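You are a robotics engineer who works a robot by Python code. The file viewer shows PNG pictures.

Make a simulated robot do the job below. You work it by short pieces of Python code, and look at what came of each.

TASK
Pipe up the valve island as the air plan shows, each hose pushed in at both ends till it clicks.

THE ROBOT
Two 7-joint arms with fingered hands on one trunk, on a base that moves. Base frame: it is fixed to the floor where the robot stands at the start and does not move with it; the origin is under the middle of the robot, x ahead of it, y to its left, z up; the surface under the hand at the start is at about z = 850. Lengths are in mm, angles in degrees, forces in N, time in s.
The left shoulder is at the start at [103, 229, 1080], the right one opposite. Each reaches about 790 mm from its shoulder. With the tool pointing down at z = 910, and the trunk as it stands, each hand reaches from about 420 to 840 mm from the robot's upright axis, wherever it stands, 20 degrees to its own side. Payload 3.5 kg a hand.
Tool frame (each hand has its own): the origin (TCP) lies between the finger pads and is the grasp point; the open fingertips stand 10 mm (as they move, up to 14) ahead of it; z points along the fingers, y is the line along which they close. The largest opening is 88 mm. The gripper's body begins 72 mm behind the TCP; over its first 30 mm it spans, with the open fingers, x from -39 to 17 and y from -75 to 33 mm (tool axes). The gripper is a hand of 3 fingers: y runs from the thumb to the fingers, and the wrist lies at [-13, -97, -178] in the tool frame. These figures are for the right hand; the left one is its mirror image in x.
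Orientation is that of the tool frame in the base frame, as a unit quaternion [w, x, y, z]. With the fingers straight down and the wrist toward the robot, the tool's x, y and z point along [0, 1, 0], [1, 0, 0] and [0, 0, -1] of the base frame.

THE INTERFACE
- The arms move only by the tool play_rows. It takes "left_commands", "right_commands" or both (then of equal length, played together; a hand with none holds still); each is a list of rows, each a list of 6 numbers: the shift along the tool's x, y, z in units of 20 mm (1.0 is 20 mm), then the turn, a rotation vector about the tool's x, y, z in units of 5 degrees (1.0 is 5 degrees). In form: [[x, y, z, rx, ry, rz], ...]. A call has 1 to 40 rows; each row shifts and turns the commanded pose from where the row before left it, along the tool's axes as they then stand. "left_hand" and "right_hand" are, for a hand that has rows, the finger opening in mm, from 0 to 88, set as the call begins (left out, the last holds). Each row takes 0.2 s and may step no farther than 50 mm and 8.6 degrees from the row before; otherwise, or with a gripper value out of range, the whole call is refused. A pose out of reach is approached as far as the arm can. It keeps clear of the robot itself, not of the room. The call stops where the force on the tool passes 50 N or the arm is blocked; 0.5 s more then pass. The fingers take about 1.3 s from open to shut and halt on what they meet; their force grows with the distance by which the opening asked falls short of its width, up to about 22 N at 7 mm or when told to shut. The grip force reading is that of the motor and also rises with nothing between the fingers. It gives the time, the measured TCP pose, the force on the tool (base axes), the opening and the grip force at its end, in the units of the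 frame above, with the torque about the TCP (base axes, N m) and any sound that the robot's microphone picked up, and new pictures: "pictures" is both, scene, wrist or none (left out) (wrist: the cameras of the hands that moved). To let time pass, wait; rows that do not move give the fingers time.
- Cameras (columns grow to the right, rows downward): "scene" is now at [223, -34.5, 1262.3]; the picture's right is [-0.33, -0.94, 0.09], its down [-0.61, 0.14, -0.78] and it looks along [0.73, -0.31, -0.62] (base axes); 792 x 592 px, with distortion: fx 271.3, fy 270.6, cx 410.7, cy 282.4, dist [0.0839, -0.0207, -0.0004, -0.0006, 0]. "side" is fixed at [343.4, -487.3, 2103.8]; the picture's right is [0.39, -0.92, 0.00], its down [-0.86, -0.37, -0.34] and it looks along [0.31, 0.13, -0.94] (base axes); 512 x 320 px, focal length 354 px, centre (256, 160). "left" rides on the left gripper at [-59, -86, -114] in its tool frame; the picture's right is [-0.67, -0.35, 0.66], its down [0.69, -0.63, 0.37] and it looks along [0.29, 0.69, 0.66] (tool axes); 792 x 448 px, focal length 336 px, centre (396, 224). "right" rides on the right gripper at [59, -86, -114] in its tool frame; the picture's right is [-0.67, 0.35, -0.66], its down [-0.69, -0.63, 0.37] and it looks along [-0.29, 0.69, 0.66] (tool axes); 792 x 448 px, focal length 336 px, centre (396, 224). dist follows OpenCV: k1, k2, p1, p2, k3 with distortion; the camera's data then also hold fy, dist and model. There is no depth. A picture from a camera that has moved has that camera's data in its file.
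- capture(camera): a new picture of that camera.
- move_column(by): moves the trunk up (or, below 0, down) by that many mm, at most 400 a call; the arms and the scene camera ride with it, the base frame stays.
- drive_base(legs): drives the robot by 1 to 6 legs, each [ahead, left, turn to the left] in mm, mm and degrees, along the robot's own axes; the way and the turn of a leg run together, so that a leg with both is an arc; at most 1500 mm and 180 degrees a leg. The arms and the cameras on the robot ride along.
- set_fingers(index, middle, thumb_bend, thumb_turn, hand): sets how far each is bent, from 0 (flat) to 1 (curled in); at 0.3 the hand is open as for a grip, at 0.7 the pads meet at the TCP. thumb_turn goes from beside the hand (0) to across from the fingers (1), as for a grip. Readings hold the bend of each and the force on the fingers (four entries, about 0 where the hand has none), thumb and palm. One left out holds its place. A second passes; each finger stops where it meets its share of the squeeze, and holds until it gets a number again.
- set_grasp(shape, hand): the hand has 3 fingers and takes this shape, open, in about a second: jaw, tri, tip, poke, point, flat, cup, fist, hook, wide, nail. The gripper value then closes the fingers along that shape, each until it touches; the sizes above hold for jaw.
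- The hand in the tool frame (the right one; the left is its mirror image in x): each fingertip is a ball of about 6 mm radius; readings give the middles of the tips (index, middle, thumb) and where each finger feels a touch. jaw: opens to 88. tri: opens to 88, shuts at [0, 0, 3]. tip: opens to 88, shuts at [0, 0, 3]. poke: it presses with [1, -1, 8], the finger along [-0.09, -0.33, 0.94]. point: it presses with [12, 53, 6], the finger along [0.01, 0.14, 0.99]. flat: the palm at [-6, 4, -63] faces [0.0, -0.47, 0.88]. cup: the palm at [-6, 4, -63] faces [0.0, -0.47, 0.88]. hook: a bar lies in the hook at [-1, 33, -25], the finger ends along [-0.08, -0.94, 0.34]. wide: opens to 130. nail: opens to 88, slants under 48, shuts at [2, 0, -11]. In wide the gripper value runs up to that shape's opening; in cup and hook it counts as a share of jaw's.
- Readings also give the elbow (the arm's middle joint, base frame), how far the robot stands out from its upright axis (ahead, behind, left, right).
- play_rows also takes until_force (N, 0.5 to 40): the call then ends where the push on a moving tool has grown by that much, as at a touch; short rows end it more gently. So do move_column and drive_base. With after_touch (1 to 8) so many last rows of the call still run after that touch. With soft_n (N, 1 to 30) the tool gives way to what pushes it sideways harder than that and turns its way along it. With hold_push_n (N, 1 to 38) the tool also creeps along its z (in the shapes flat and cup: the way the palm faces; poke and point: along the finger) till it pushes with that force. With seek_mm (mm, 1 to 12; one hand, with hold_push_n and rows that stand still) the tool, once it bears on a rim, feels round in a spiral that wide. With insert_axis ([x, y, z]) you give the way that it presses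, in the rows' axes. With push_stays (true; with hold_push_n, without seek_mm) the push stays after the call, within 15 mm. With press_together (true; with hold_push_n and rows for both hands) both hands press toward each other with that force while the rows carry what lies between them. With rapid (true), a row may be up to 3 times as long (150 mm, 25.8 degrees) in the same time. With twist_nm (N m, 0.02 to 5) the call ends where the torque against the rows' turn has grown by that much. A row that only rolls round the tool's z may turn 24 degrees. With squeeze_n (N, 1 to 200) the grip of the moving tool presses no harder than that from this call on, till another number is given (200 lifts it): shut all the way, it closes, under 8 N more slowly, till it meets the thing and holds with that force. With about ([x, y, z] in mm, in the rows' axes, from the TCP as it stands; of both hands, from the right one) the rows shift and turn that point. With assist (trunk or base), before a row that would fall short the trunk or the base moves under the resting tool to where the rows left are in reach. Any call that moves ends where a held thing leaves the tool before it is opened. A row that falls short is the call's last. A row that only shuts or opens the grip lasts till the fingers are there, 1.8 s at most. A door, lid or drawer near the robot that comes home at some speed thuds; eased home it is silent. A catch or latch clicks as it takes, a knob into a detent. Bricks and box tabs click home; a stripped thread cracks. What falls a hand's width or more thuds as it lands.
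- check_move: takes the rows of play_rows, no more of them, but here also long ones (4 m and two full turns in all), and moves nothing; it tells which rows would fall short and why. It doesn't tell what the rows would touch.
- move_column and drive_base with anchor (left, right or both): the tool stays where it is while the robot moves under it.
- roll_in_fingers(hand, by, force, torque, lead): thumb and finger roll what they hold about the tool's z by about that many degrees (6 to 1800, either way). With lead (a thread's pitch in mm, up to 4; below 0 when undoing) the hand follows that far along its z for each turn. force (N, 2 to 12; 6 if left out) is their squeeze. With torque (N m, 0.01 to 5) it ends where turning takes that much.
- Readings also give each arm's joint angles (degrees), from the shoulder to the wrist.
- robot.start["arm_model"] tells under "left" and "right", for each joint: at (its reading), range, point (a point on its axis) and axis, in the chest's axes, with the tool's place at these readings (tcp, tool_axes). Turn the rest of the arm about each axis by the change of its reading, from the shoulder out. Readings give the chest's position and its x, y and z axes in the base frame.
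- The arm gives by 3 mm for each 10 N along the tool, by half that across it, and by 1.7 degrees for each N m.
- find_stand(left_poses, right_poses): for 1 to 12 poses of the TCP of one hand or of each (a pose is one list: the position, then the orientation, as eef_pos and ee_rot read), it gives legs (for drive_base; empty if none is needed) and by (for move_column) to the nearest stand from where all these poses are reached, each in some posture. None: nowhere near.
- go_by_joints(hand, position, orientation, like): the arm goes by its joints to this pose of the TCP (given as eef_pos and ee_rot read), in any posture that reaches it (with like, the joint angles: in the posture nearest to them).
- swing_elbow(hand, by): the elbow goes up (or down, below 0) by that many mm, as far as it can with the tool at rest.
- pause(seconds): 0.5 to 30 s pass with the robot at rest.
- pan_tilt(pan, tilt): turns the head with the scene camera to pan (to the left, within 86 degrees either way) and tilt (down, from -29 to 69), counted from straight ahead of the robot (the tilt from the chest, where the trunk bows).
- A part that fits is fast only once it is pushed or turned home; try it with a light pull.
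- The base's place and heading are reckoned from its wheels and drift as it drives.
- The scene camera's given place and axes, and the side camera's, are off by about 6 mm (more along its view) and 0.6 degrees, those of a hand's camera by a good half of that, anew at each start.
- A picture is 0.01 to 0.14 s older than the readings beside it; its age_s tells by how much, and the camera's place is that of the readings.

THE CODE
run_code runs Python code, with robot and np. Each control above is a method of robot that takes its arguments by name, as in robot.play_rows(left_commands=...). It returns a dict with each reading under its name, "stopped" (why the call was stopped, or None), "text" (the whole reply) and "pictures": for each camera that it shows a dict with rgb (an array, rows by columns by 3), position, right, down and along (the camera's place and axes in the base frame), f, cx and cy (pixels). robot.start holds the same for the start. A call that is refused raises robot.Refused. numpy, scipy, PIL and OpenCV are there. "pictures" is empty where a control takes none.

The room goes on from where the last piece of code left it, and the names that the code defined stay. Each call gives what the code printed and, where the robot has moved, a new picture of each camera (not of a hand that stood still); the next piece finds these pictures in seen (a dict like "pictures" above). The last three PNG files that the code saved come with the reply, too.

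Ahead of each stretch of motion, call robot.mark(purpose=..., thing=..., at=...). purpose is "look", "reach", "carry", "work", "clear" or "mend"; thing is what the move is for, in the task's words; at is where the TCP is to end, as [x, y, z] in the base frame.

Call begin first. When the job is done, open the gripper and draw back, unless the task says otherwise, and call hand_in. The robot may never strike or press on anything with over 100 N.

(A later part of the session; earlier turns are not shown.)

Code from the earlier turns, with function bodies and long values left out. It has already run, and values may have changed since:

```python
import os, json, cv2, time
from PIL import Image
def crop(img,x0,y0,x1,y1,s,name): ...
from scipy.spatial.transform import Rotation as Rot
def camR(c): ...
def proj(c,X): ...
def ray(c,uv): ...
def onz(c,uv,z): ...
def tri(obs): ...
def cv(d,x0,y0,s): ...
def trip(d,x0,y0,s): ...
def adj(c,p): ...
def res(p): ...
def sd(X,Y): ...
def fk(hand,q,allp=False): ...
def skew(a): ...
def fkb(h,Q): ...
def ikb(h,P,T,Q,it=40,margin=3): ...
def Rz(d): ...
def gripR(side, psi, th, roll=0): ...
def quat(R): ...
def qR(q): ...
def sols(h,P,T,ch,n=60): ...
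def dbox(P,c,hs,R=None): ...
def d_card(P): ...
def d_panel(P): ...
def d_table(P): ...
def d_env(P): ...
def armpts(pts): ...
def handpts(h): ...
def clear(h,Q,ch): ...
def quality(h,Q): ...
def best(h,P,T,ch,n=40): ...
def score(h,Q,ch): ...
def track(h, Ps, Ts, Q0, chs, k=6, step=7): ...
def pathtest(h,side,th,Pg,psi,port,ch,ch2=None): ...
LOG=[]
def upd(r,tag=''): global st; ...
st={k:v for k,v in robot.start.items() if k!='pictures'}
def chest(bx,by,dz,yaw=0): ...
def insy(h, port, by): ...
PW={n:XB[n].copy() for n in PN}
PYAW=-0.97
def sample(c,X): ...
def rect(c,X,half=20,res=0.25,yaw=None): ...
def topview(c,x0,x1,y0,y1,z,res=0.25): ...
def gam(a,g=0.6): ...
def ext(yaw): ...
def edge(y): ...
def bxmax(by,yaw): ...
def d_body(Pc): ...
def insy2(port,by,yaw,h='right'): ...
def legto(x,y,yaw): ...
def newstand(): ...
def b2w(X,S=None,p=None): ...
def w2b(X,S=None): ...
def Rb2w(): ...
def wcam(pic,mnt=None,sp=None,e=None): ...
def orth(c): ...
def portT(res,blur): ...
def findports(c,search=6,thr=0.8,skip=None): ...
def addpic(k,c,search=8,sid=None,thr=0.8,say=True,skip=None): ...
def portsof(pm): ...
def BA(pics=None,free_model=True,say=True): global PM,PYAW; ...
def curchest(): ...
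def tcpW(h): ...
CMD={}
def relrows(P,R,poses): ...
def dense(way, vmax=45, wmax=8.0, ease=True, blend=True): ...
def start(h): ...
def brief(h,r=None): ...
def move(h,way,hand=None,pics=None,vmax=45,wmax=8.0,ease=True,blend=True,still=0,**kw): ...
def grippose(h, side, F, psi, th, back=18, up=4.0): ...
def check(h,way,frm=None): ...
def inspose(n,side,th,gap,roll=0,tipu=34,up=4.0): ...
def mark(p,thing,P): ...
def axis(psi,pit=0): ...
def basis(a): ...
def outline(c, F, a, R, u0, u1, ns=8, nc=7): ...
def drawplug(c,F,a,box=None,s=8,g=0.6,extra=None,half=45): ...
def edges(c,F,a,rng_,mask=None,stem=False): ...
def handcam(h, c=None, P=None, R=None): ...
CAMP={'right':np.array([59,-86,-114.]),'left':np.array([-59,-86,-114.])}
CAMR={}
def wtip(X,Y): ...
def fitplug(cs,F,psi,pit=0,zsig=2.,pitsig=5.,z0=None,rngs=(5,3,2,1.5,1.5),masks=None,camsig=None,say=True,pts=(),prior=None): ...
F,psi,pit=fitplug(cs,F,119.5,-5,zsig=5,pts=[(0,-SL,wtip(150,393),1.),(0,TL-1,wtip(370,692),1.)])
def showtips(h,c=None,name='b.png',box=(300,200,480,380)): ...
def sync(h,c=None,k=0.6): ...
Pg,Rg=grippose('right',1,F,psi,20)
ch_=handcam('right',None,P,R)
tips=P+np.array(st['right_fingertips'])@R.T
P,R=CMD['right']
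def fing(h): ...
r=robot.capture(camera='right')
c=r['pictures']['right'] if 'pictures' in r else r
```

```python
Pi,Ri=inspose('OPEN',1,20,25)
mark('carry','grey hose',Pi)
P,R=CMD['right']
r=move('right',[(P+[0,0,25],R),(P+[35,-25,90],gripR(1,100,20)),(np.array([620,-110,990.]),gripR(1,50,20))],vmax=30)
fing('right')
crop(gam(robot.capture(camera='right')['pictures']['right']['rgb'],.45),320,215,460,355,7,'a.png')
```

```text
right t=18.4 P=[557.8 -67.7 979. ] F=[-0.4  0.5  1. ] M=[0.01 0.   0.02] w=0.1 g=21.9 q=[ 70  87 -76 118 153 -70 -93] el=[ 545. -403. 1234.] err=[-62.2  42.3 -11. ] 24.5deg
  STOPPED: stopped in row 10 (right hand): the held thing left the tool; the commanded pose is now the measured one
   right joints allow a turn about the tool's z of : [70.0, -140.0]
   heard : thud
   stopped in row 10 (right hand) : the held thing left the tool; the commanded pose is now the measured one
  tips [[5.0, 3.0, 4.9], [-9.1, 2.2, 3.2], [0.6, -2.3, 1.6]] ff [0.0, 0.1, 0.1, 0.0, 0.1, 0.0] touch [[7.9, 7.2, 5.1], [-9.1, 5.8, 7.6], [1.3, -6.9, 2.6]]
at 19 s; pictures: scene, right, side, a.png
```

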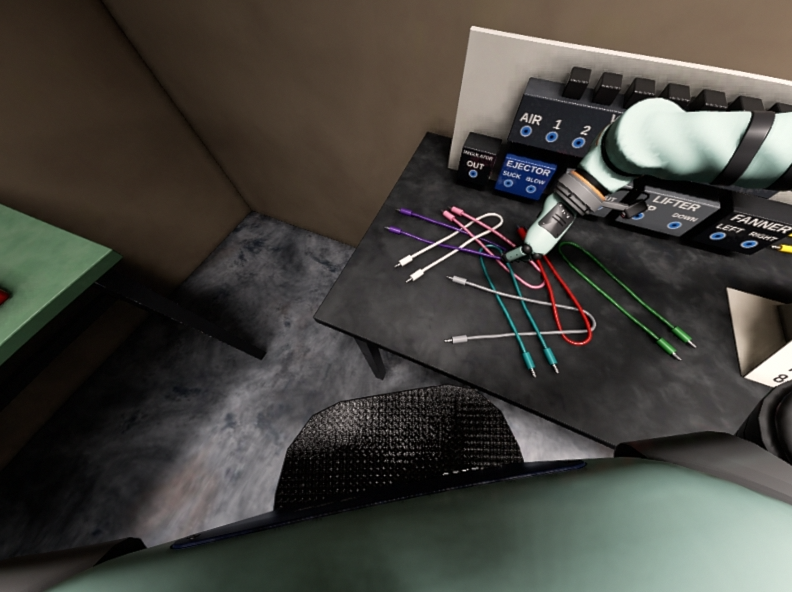

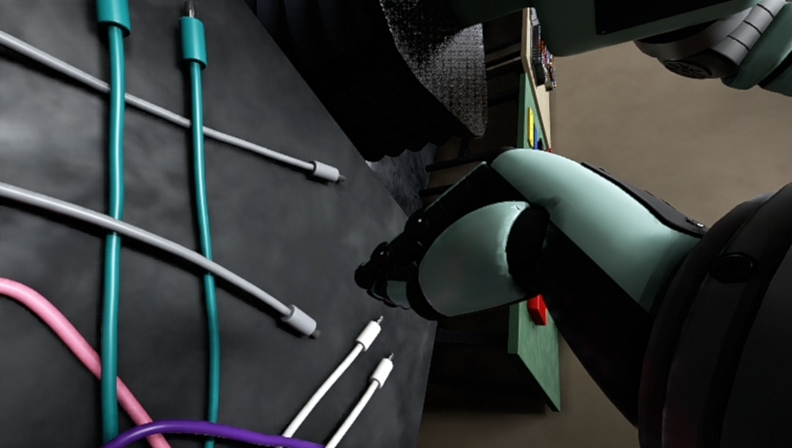

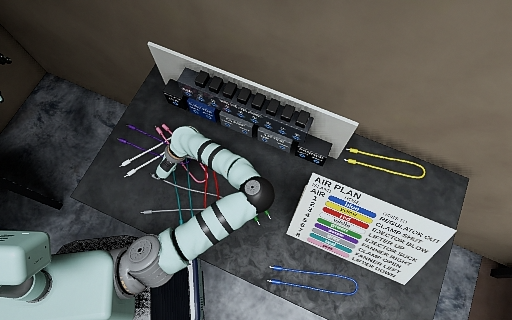

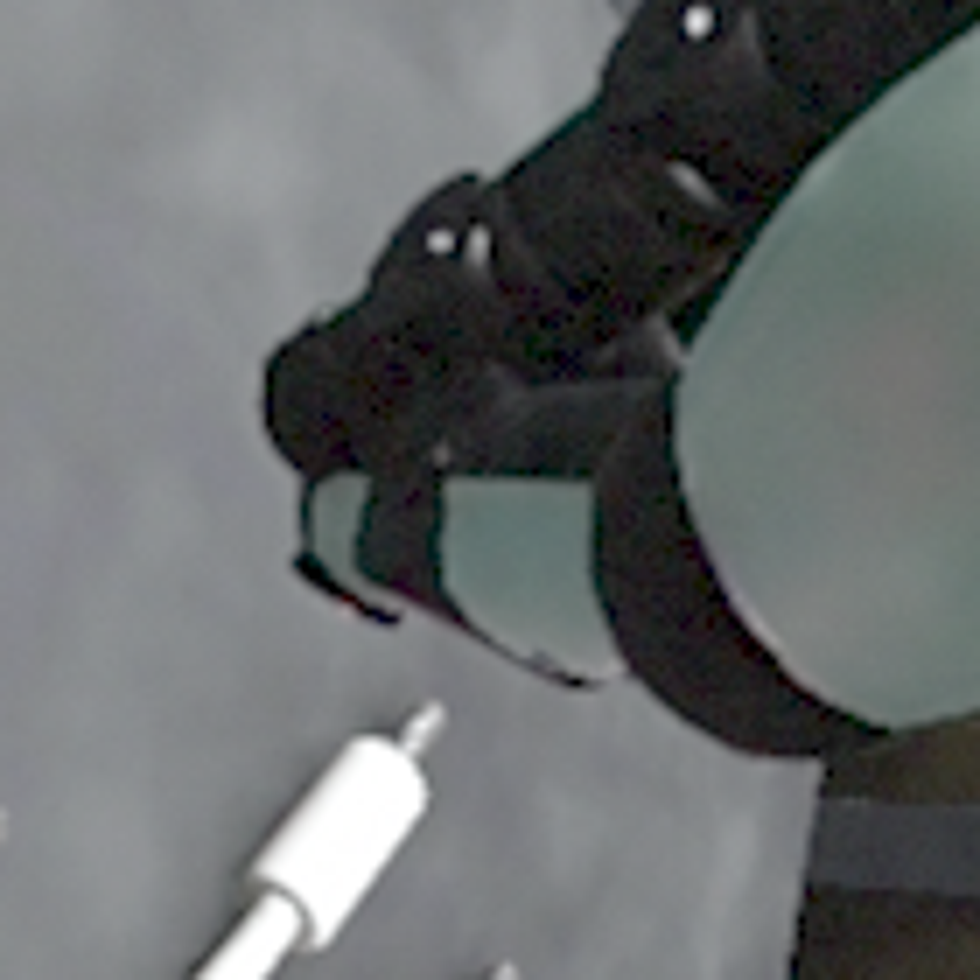

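```python
def upd(r,tag=''):
    global st
    if 'left_eef_pos' in r or 'right_eef_pos' in r:
        st={k:v for k,v in r.items() if k!='pictures'}
    LOG.append((tag,{k:v for k,v in r.items() if k!='pictures'}))
    return r
cw=handcam('right',robot.capture(camera='right')['pictures']['right'],*sync('right',seen['right']))
cs_=wcam(addpic('scene',seen['scene']))
print(tri([(cw,(311,330)),(cs_,(453,278.5))]),tri([(cw,(289,313)),(cs_,(465,282))]))
mark('mend','grey hose',np.array([545,-5,862.]))
r=upd(robot.set_grasp(shape='nail',hand='right')); fing('right'); print(st['right_bend'],st['right_gripper_width'])
c=robot.capture(camera='right')['pictures']['right']; showtips('right',c,'a.png',(290,170,500,420))
```

```text
scene 9 ports; offset [ 0.   0.3 -0. ] spread [0.  0.4 0.2] ncc 0.92
(array([555.04,  14.69, 856.01]), [array([-0.4, -0.8]), array([-0.1, -0.3])]) (array([553.59, -13.  , 858.25]), [array([0.5, 0.9]), array([0.2, 0.3])])
  tips [[0.8, 44.7, 4.2], [-6.8, -2.5, -38.4], [0.0, -46.1, 2.1]] ff [0.0, 0.1, 0.0, 0.1, 0.0, 0.0] touch None
[0.34, 0.92, 0.35, 0.98] 78.9
at 22 s; pictures: scene, right, side, a.png
```

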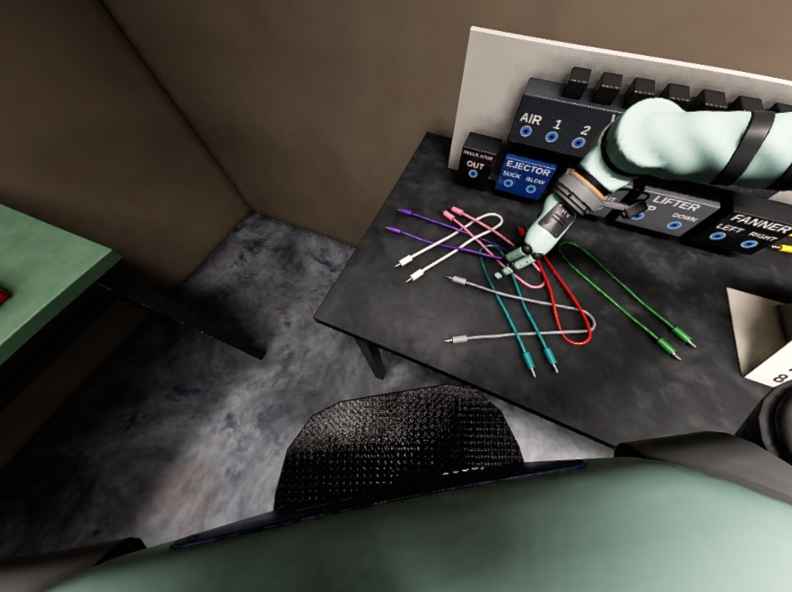

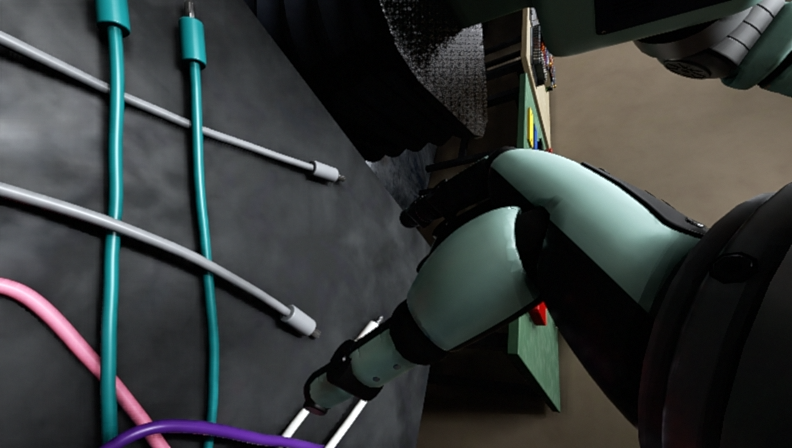

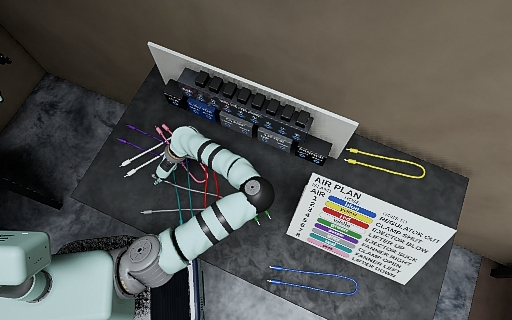

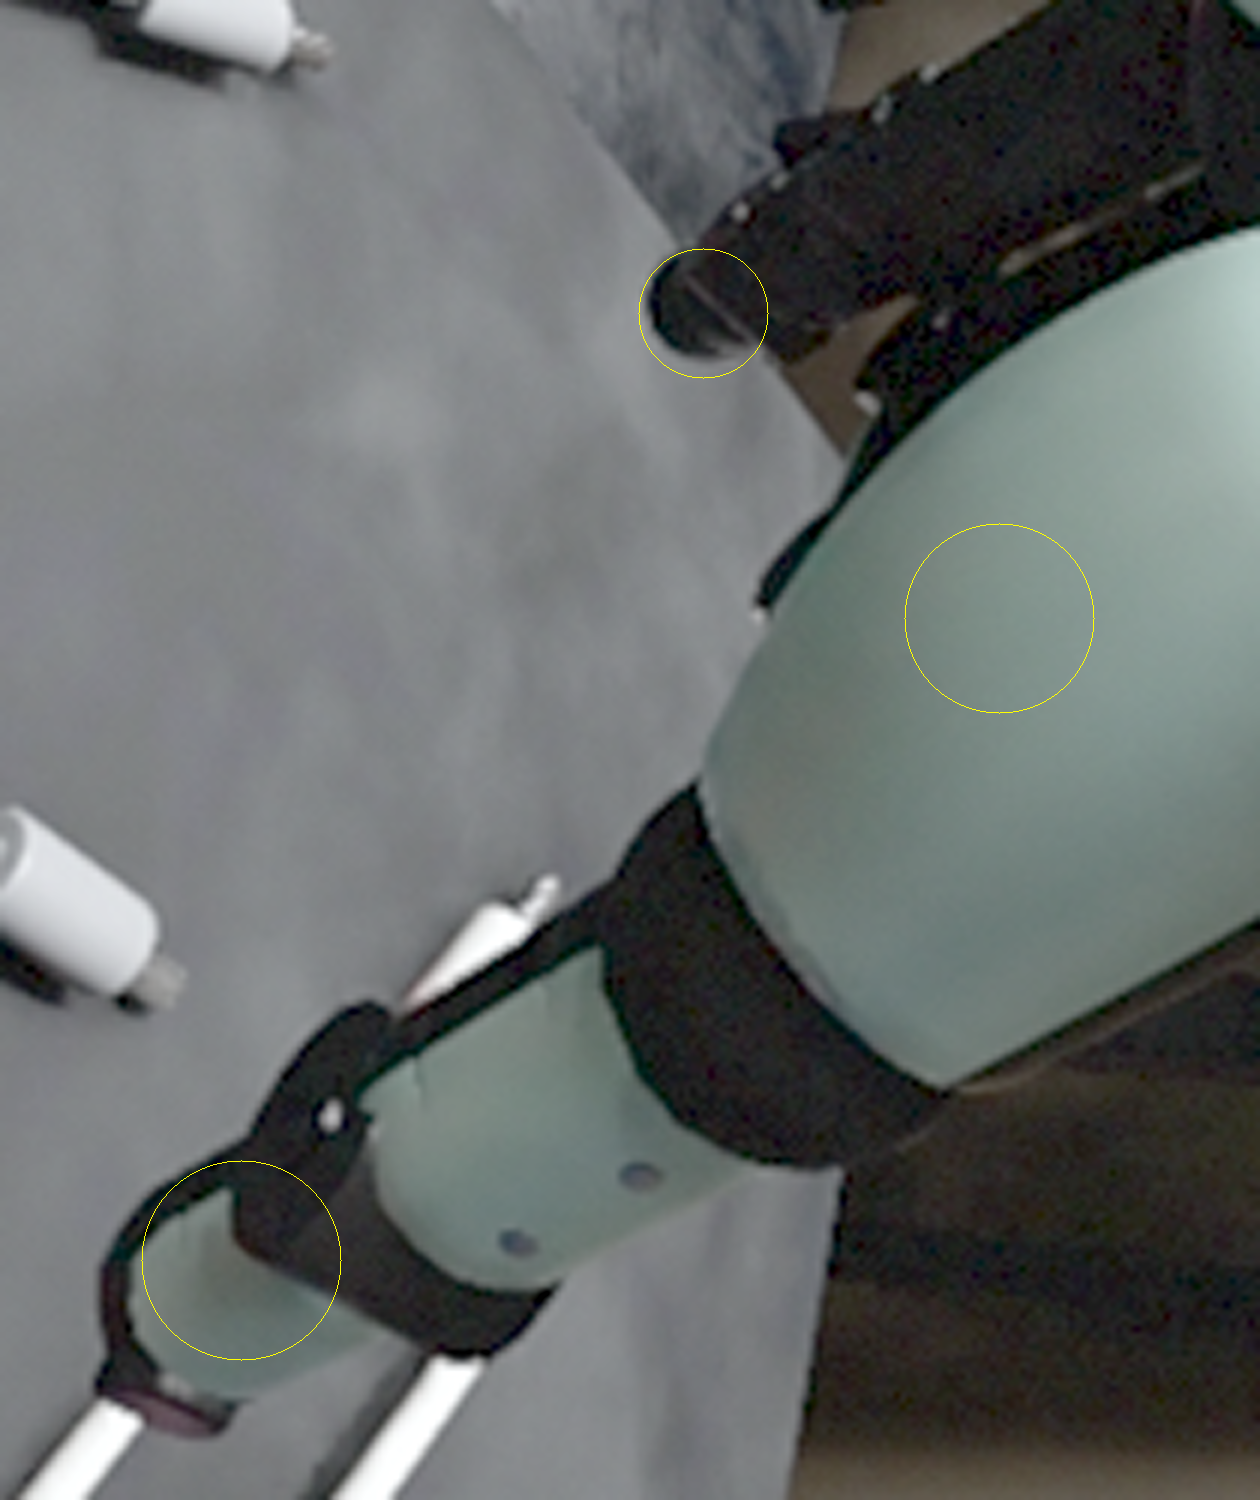

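```python
F=np.array([555.,14.7,857.5]); psi=87
Pg,Rg=grippose('right',1,F,psi,22,back=14,up=0)
mark('reach','grey hose',Pg)
r=move('right',[(Pg+[0,0,45],Rg)],hand=24,vmax=30,still=1); fing('right'); print(st['right_bend'])
def shot(k):
    return robot.capture(camera=k)['pictures'][k]
c=shot('right'); cw=handcam('right',c,*sync('right',c))
F,psi,pit=fitplug([cw,cs_],F,psi,-3,zsig=.7,z0=857.3)
Image.fromarray(np.hstack([drawplug(c_,F,axis(psi,pit),half=30) for c_ in [cw,cs_]])).save('b.png')
showtips('right',c,'a.png',(280,190,480,390))
```

```text
right t=23.8 P=[552.8  -0.2 902.9] F=[ 1.5 -0.4 -0.3] M=[ 0.01 -0.02 -0.03] w=24.9 g=0.0 q=[  68   67  -79  105  146  -71 -100] el=[ 589. -322. 1172.] err=[-1.5 -0.9  0.4] 0.2deg
   right joints allow a turn about the tool's z of : [250.0, -170.0]
  tips [[2.0, 17.6, -10.5], [-7.1, -2.2, -39.8], [1.1, -20.0, -11.8]] ff [0.0, 0.2, 0.1, 0.0, 0.1, 0.0] touch None
[0.71, 0.93, 0.5, 1.0]
plug [554.6  12.6 857.1] psi 87.1 pit -5.0 cam shifts [-0.9 -1.1 -0.4 -0.2]
at 24 s; pictures: scene, right, side, b.png, a.png
```

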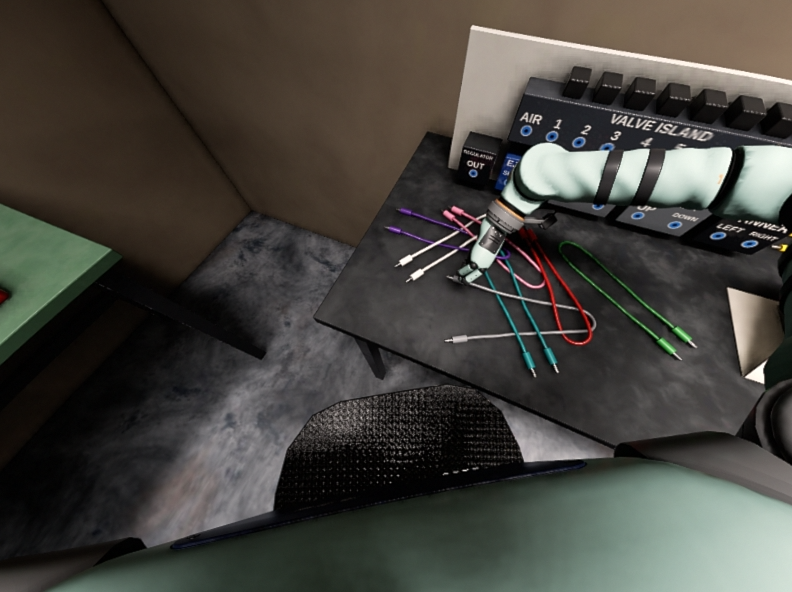

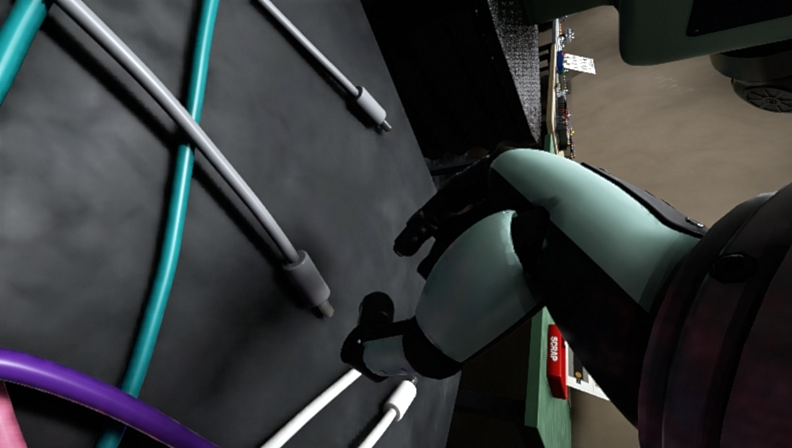

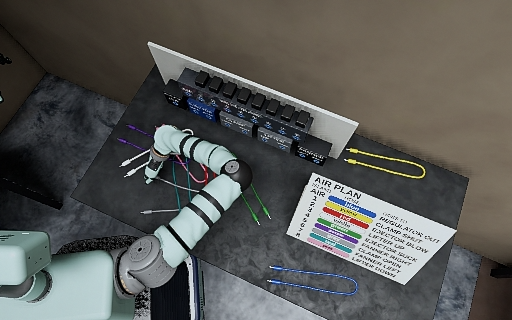

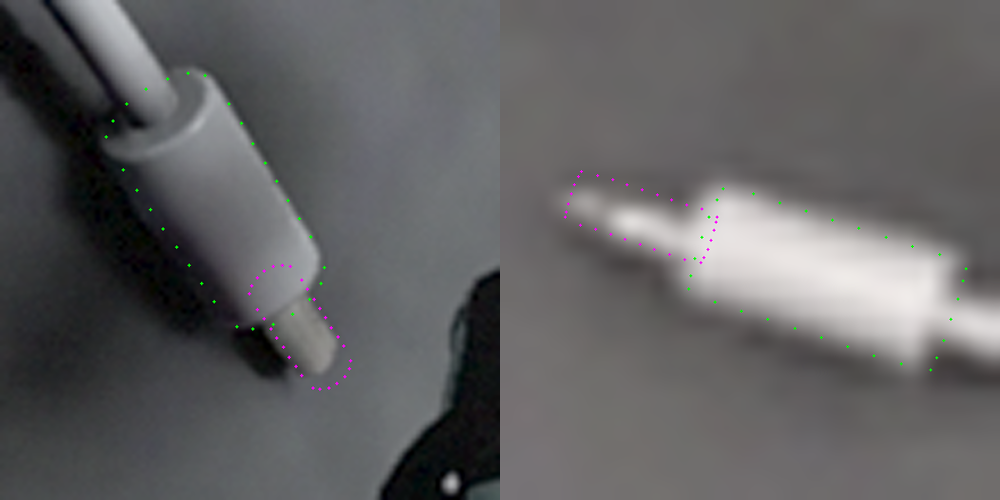

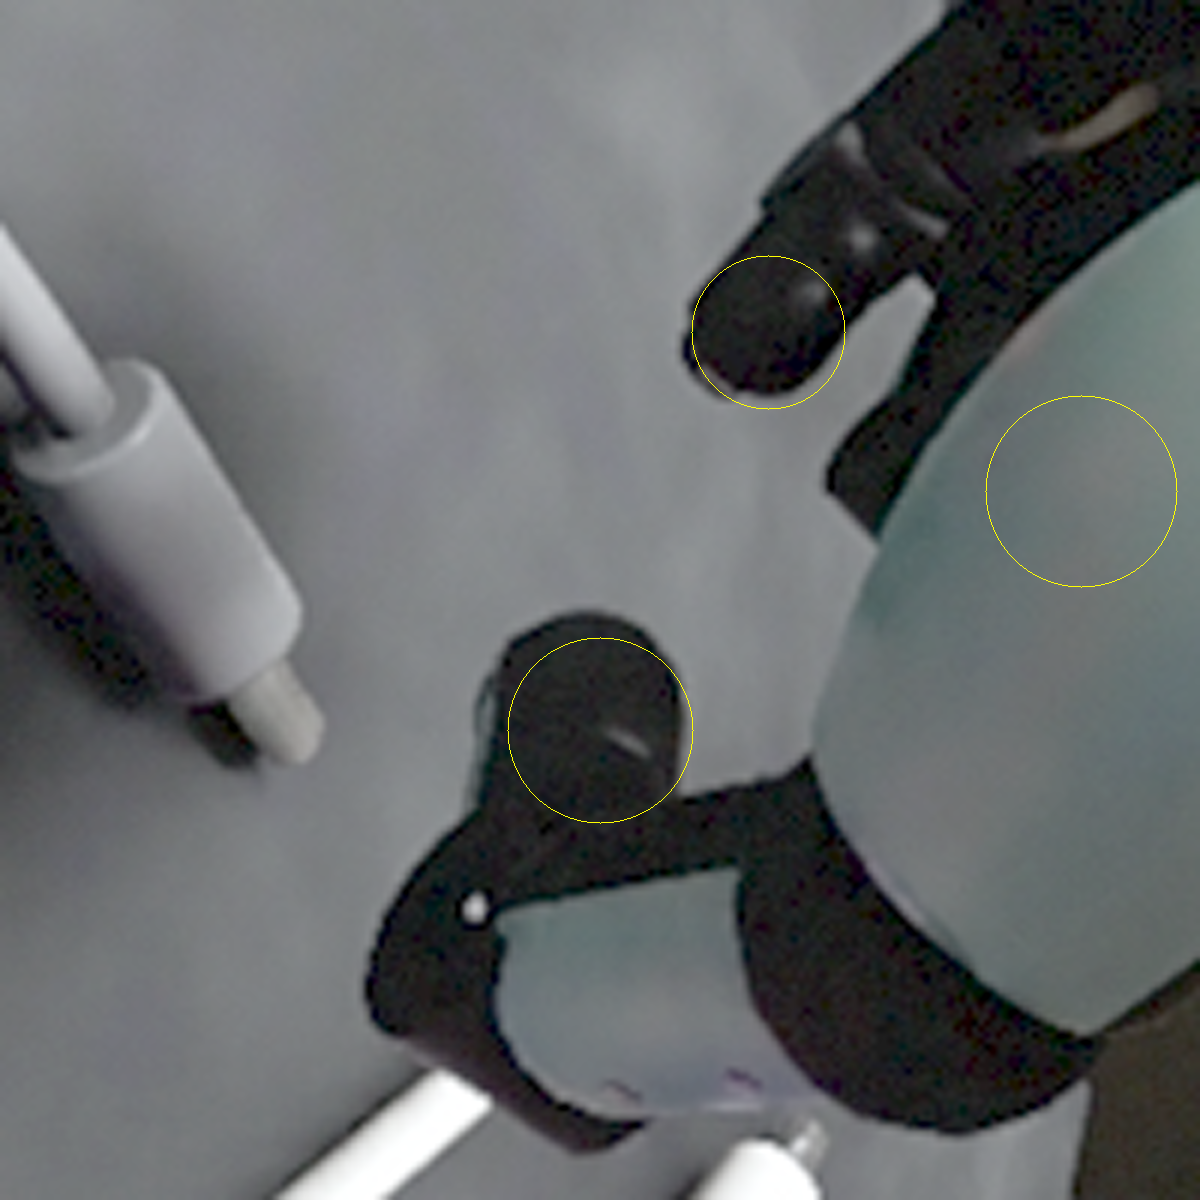

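```python
TZ=851.0
PIN={'right':np.array([1.5,-1.2,-11.]),'left':np.array([-1.5,-1.2,-11.])}
def pinchpose(h,side,F,psi,th,back=13,z=None):
    R=gripR(side,psi,th); C=F-back*axis(psi); C[2]=C[2] if z is None else z; return C-R@PIN[h],R
Pg,Rg=pinchpose('right',1,F+[0,0.8,0],psi,22,z=TZ+12)
r=move('right',[(Pg+[0,0,18],Rg),(Pg,Rg)],vmax=20)
r=move('right',[(Pg-[0,0,9],Rg)],vmax=1.2,ease=False,until_force=3); fing('right')
c=shot('right'); sync('right',c); P,R=CMD['right']; print('pinch z',(P+R@PIN['right'])); cw=handcam('right',c,P,R)
Image.fromarray(cv2.resize(drawplug(cw,F,axis(psi,pit),extra=P+np.array(st['right_fingertips'])@R.T,half=36,g=.45),(1000,1000))).save('a.png')
```

```text
right t=25.1 P=[552.3   6.  855.3] F=[-0.5  0.2  0.1] M=[0.   0.01 0.03] w=24.9 g=0.1 q=[  64   62  -80  100  142  -69 -104] el=[ 587. -313. 1140.] err=[-0.7 -0.   1.9] 0.5deg
   right joints allow a turn about the tool's z of : [270.0, -220.0]
right t=27.6 P=[552.5   6.1 847.6] F=[ 0.2 -0.6  0.5] M=[-0.03  0.01 -0.01] w=24.9 g=0.0 q=[  63   61  -79   99  141  -69 -105] el=[ 585. -307. 1133.] err=[-0.5  0.1  3.2] 0.4deg
  STOPPED: stopped in row 8 (right hand): the force on the tool changed by as much as was asked; the commanded pose now lies on the row's line, as far along as the tool got
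   right_touch : [[5.4, 14.6, -5.0], None, None]
   right joints allow a turn about the tool's z of : [280.0, -220.0]
   stopped in row 8 (right hand) : the force on the tool changed by as much as was asked; the commanded pose now lies on the row's line, as far along as the tool got
  tips [[1.8, 18.3, -11.1], [-7.1, -2.2, -39.8], [0.5, -19.0, -11.9]] ff [1.1, 0.0, 0.0, 0.0, 0.2, 0.0] touch [[5.4, 14.6, -5.0], None, None]
pinch z [554.13   0.51 857.01]
at 28 s; pictures: scene, right, side, a.png
```

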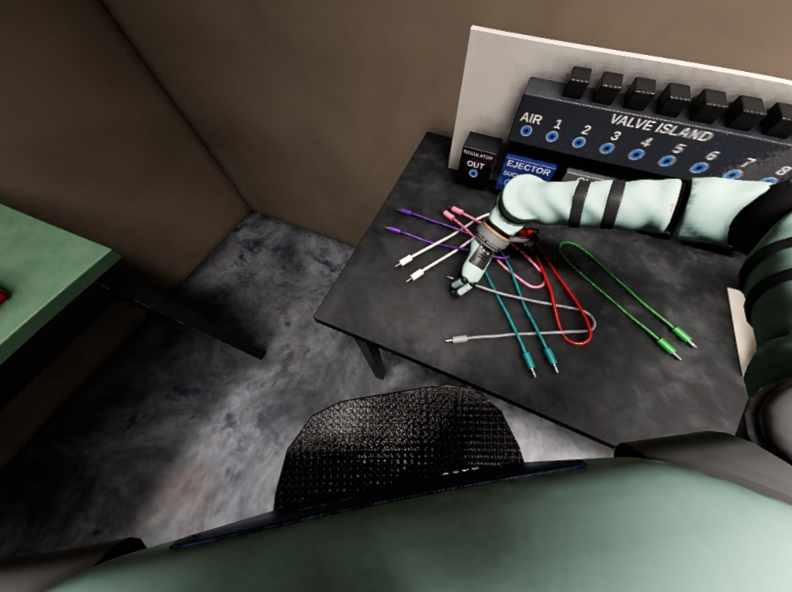

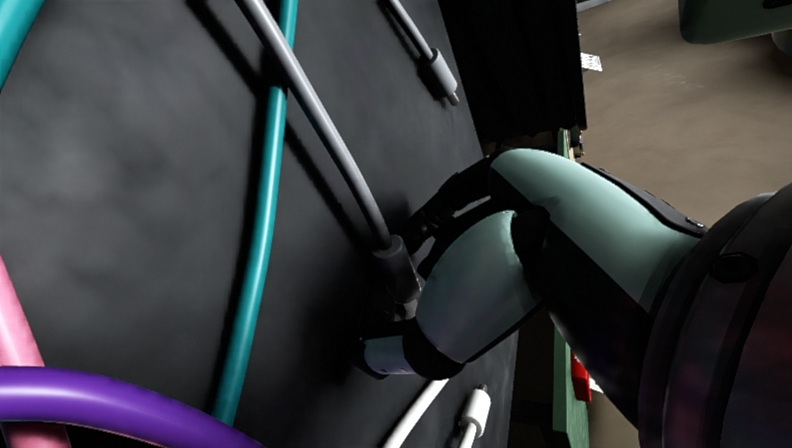

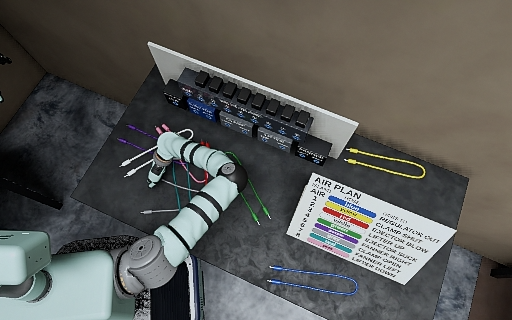

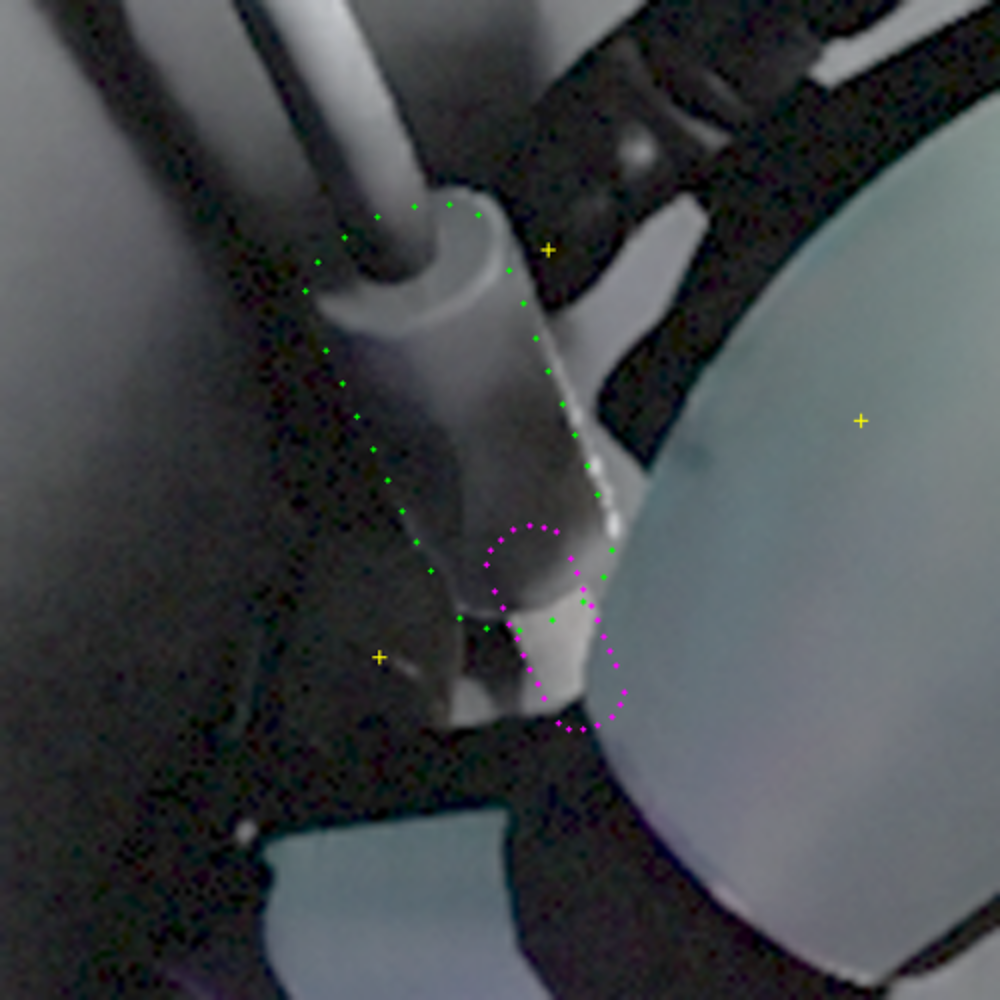

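```python
r=upd(robot.play_rows(right_commands=[[0]*6]*4,right_hand=0,squeeze_n=12,hold_push_n=3)); CMD.pop('right'); brief('right',r); fing('right')
c1=shot('right'); P,R=sync('right',c1)
mark('carry','grey hose',Pi)
r=move('right',[(P+[0,0,25],R)],vmax=8); fing('right')
c2=shot('right')
def zc(c,box=(345,215,465,355),s=6,g=.45): return cv2.resize(gam(c['rgb'],g)[box[1]:box[3],box[0]:box[2]],None,fx=s,fy=s,interpolation=cv2.INTER_CUBIC)
Image.fromarray(np.hstack([zc(c1),zc(c2)])).save('a.png')
```

```text
right t=29.6 P=[552.9   7.9 846.5] F=[-0.2  0.5  3.4] M=[-0.02  0.03  0.01] w=9.9 g=12.0 q=[  63   61  -79   99  141  -69 -105] el=[ 586. -310. 1135.]
   left_mean force : [-0.05, -0.23, -0.12]
   right_mean force : [-0.04, -0.22, 2.9]
   right_touch : [[3.0, 6.6, -9.7], None, [2.9, -8.1, -11.6]]
   right joints allow a turn about the tool's z of : [280.0, -220.0]
  tips [[3.4, 10.0, -10.9], [-7.3, -2.8, -47.2], [1.2, -13.3, -12.2]] ff [9.9, 0.1, 0.0, 0.0, 8.4, 0.0] touch [[3.0, 6.6, -9.7], None, [2.9, -8.1, -11.6]]
right t=31.6 P=[554.2   6.2 869.7] F=[-0.8  0.   0.2] M=[-0.02  0.02  0.01] w=8.1 g=5.2 q=[  64   63  -78  102  142  -70 -102] el=[ 587. -313. 1146.] err=[ 0.8 -1.5 -1.5] 0.5deg
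   right_touch : [[2.3, 4.9, -10.6], None, [1.5, -8.1, -11.4]]
   right joints allow a turn about the tool's z of : [260.0, -210.0]
  tips [[2.4, 8.8, -9.9], [-6.8, -2.2, -47.7], [1.4, -12.8, -11.0]] ff [4.5, 0.1, 0.1, 0.1, 4.7, 0.1] touch [[2.3, 4.9, -10.6], None, [1.5, -8.1, -11.4]]
at 32 s; pictures: scene, right, side, a.png
```

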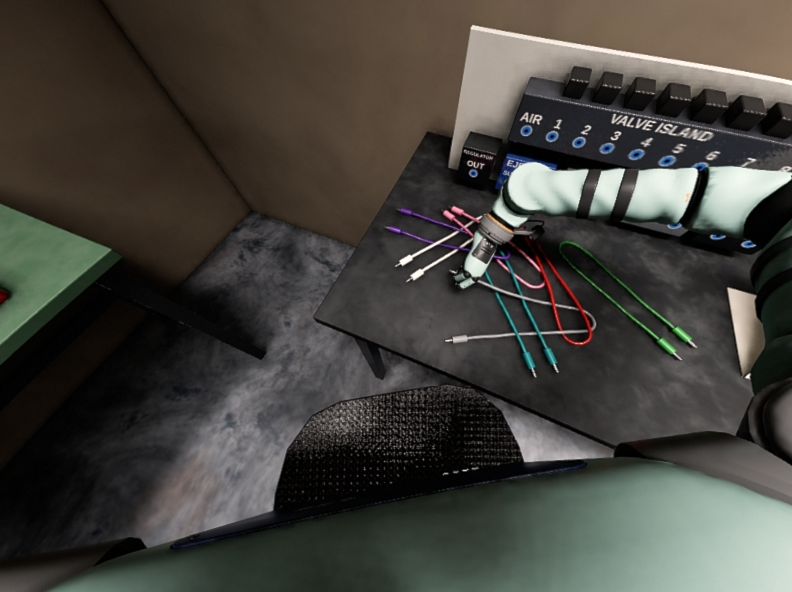

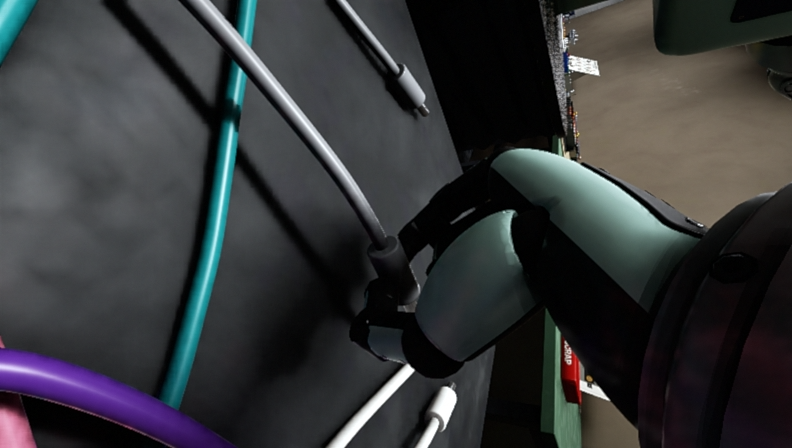

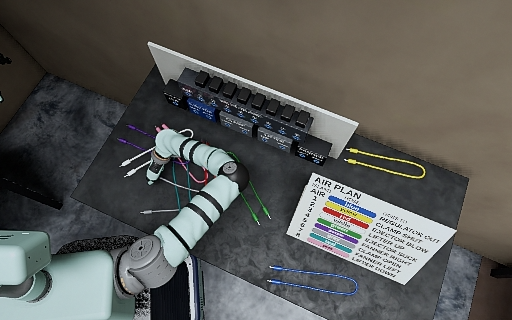

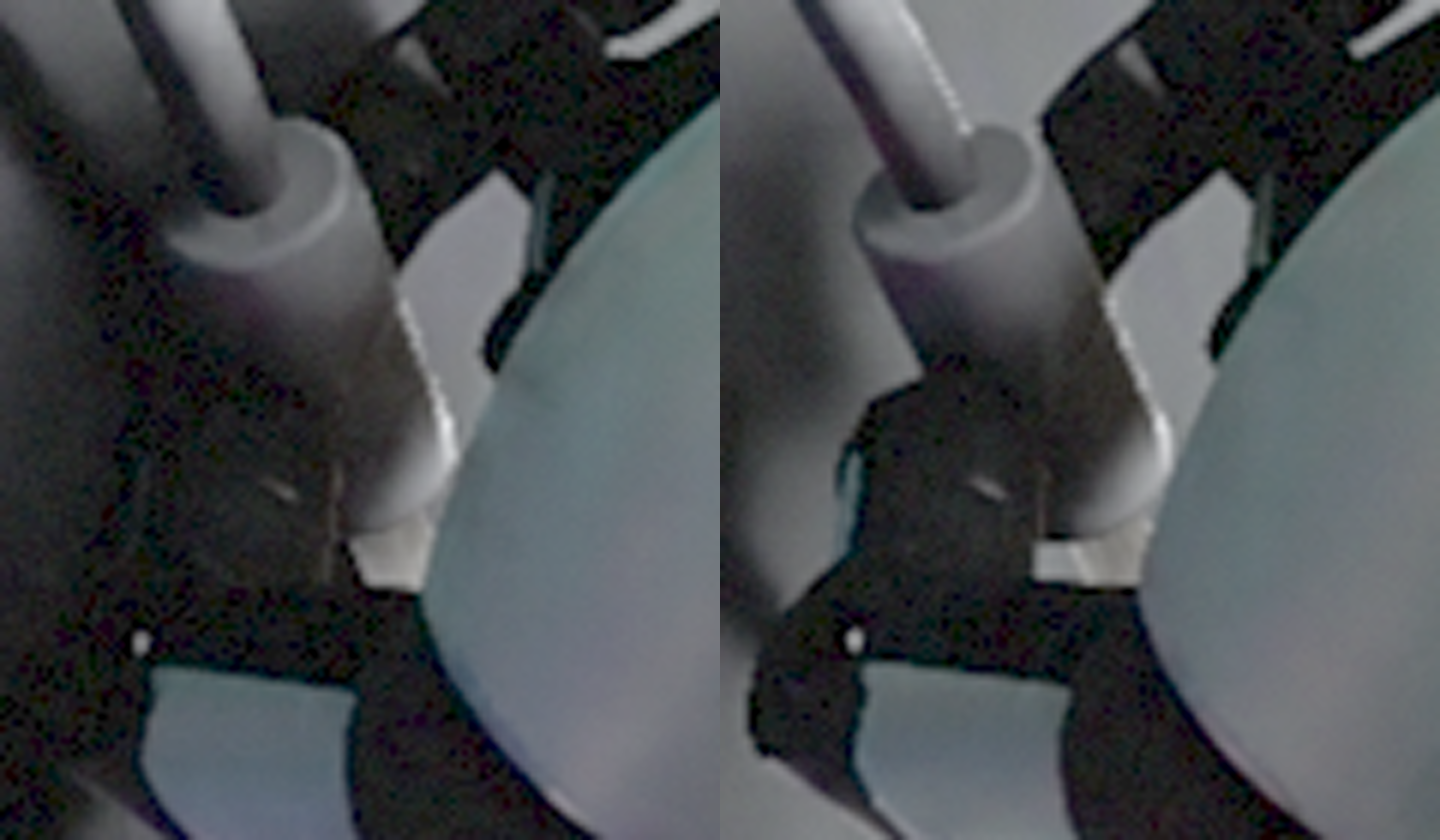

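```python
P,R=sync('right',c2)
r=move('right',[(P+[0,0,8],R)],hand=0,vmax=3,squeeze_n=200,still=3); fing('right'); print(st['right_bend'])
c3=shot('right')
Image.fromarray(np.hstack([zc(c2),zc(c3)])).save('a.png')
```

```text
right t=33.2 P=[552.1   5.3 877.9] F=[ 0.8 -0.1 -0.2] M=[ 0.01 -0.01  0.03] w=7.9 g=10.2 q=[  65   64  -78  102  143  -71 -102] el=[ 584. -318. 1153.] err=[-1.7 -1.  -0.3] 0.2deg
   left_mean force : [0.11, -0.1, -0.09]
   right_mean force : [0.09, -0.42, -0.31]
   right_touch : [[1.7, 4.9, -10.9], None, [2.4, -8.4, -12.0]]
   right joints allow a turn about the tool's z of : [260.0, -210.0]
  tips [[2.7, 8.2, -10.6], [-7.2, -1.4, -48.4], [2.0, -13.1, -11.9]] ff [8.8, 0.1, 0.0, 0.0, 9.0, 0.0] touch [[1.7, 4.9, -10.9], None, [2.4, -8.4, -12.0]]
[0.74, 1.0, 0.5, 1.0]
at 33 s; pictures: scene, right, side, a.png
```

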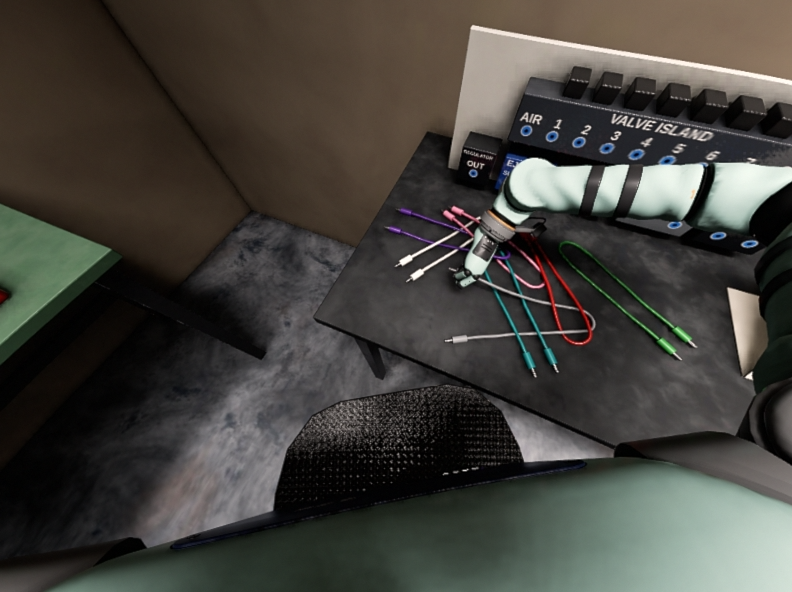

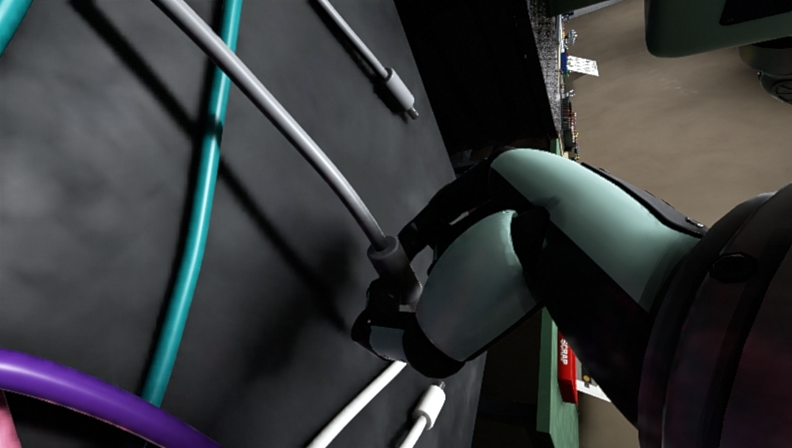

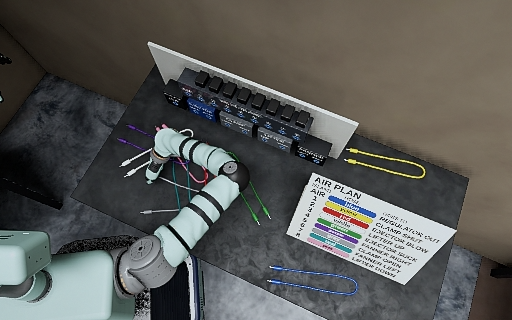

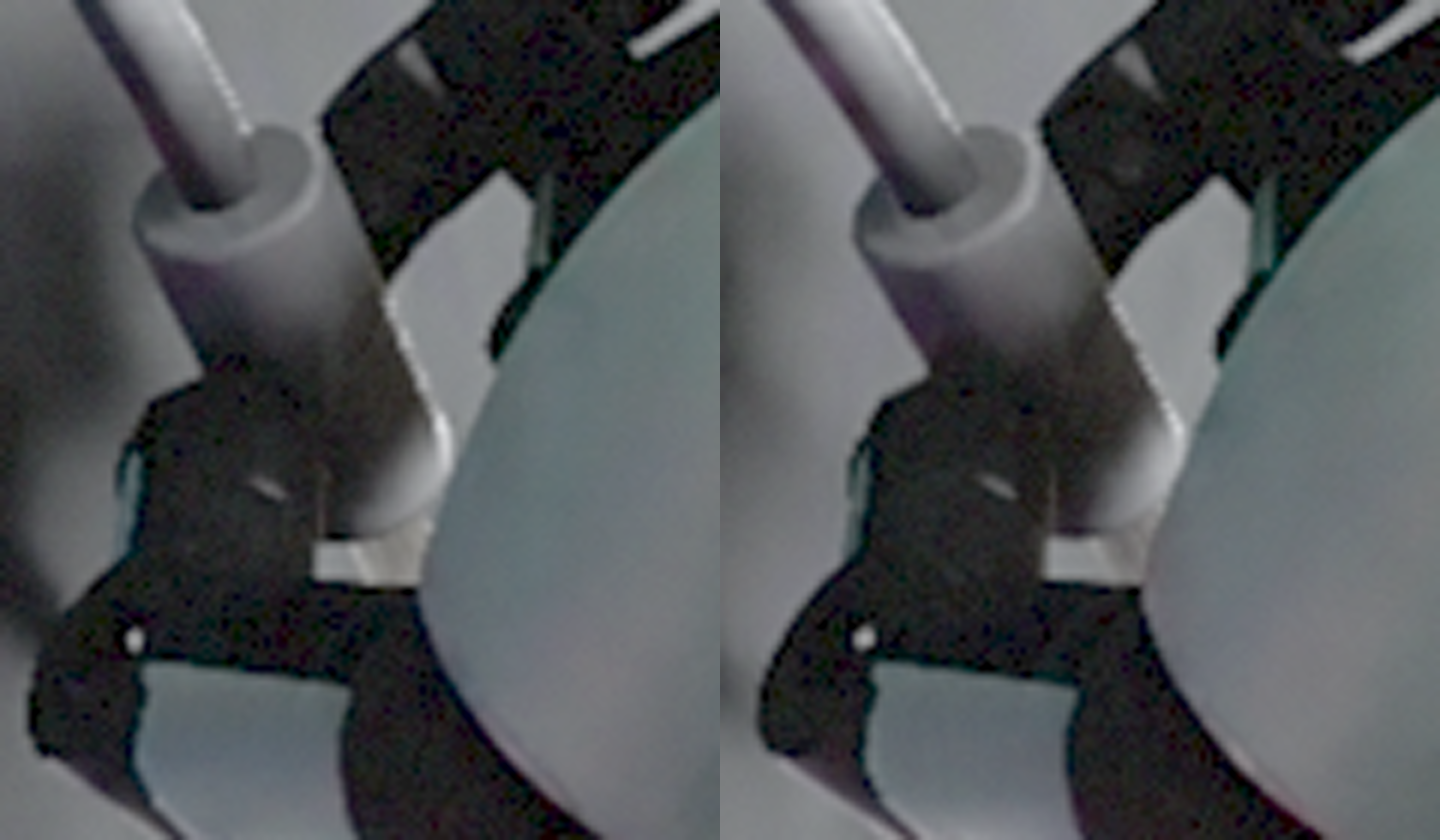

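```python
def inspose(n,h,side,th,gap,roll=0,tipu=29):
    R=gripR(side,PYAW,th,roll); return PW[n]+Rz(PYAW)@[-gap-tipu,0,0]-R@PIN[h],R
Pi,Ri=inspose('OPEN','right',1,25,40)
P,R=sync('right',c3)
way=[(P+[35,-25,35],gripR(1,70,23)),(np.array([680,-120,915.]),gripR(1,28,25)),(Pi,Ri)]
print(check('right',way+[inspose('OPEN','right',1,25,-16)]))
r=move('right',way,vmax=25,wmax=7); fing('right')
c4=shot('right'); Image.fromarray(np.hstack([zc(c3),zc(c4)])).save('a.png')
```

```text
('every row is in reach', 13)
right t=36.5 P=[ 763.7 -163.4  894.6] F=[-0.9  0.3 -0.6] M=[ 0.01 -0.04  0.01] w=7.0 g=9.7 q=[ 63  92 -88 101 119 -14 -62] el=[ 529. -425. 1224.] err=[-1.1 -1.1  0.9] 0.3deg
   right_touch : [[2.3, 5.5, -11.7], None, [1.8, -8.2, -12.2]]
   right joints allow a turn about the tool's z of : [0.0, -230.0]
  tips [[2.7, 8.2, -10.6], [-7.2, -1.4, -48.4], [1.9, -11.8, -10.8]] ff [9.8, 0.1, 0.1, 0.0, 9.9, 0.0] touch [[2.3, 5.5, -11.7], None, [1.8, -8.2, -12.2]]
at 37 s; pictures: scene, right, side, a.png
```

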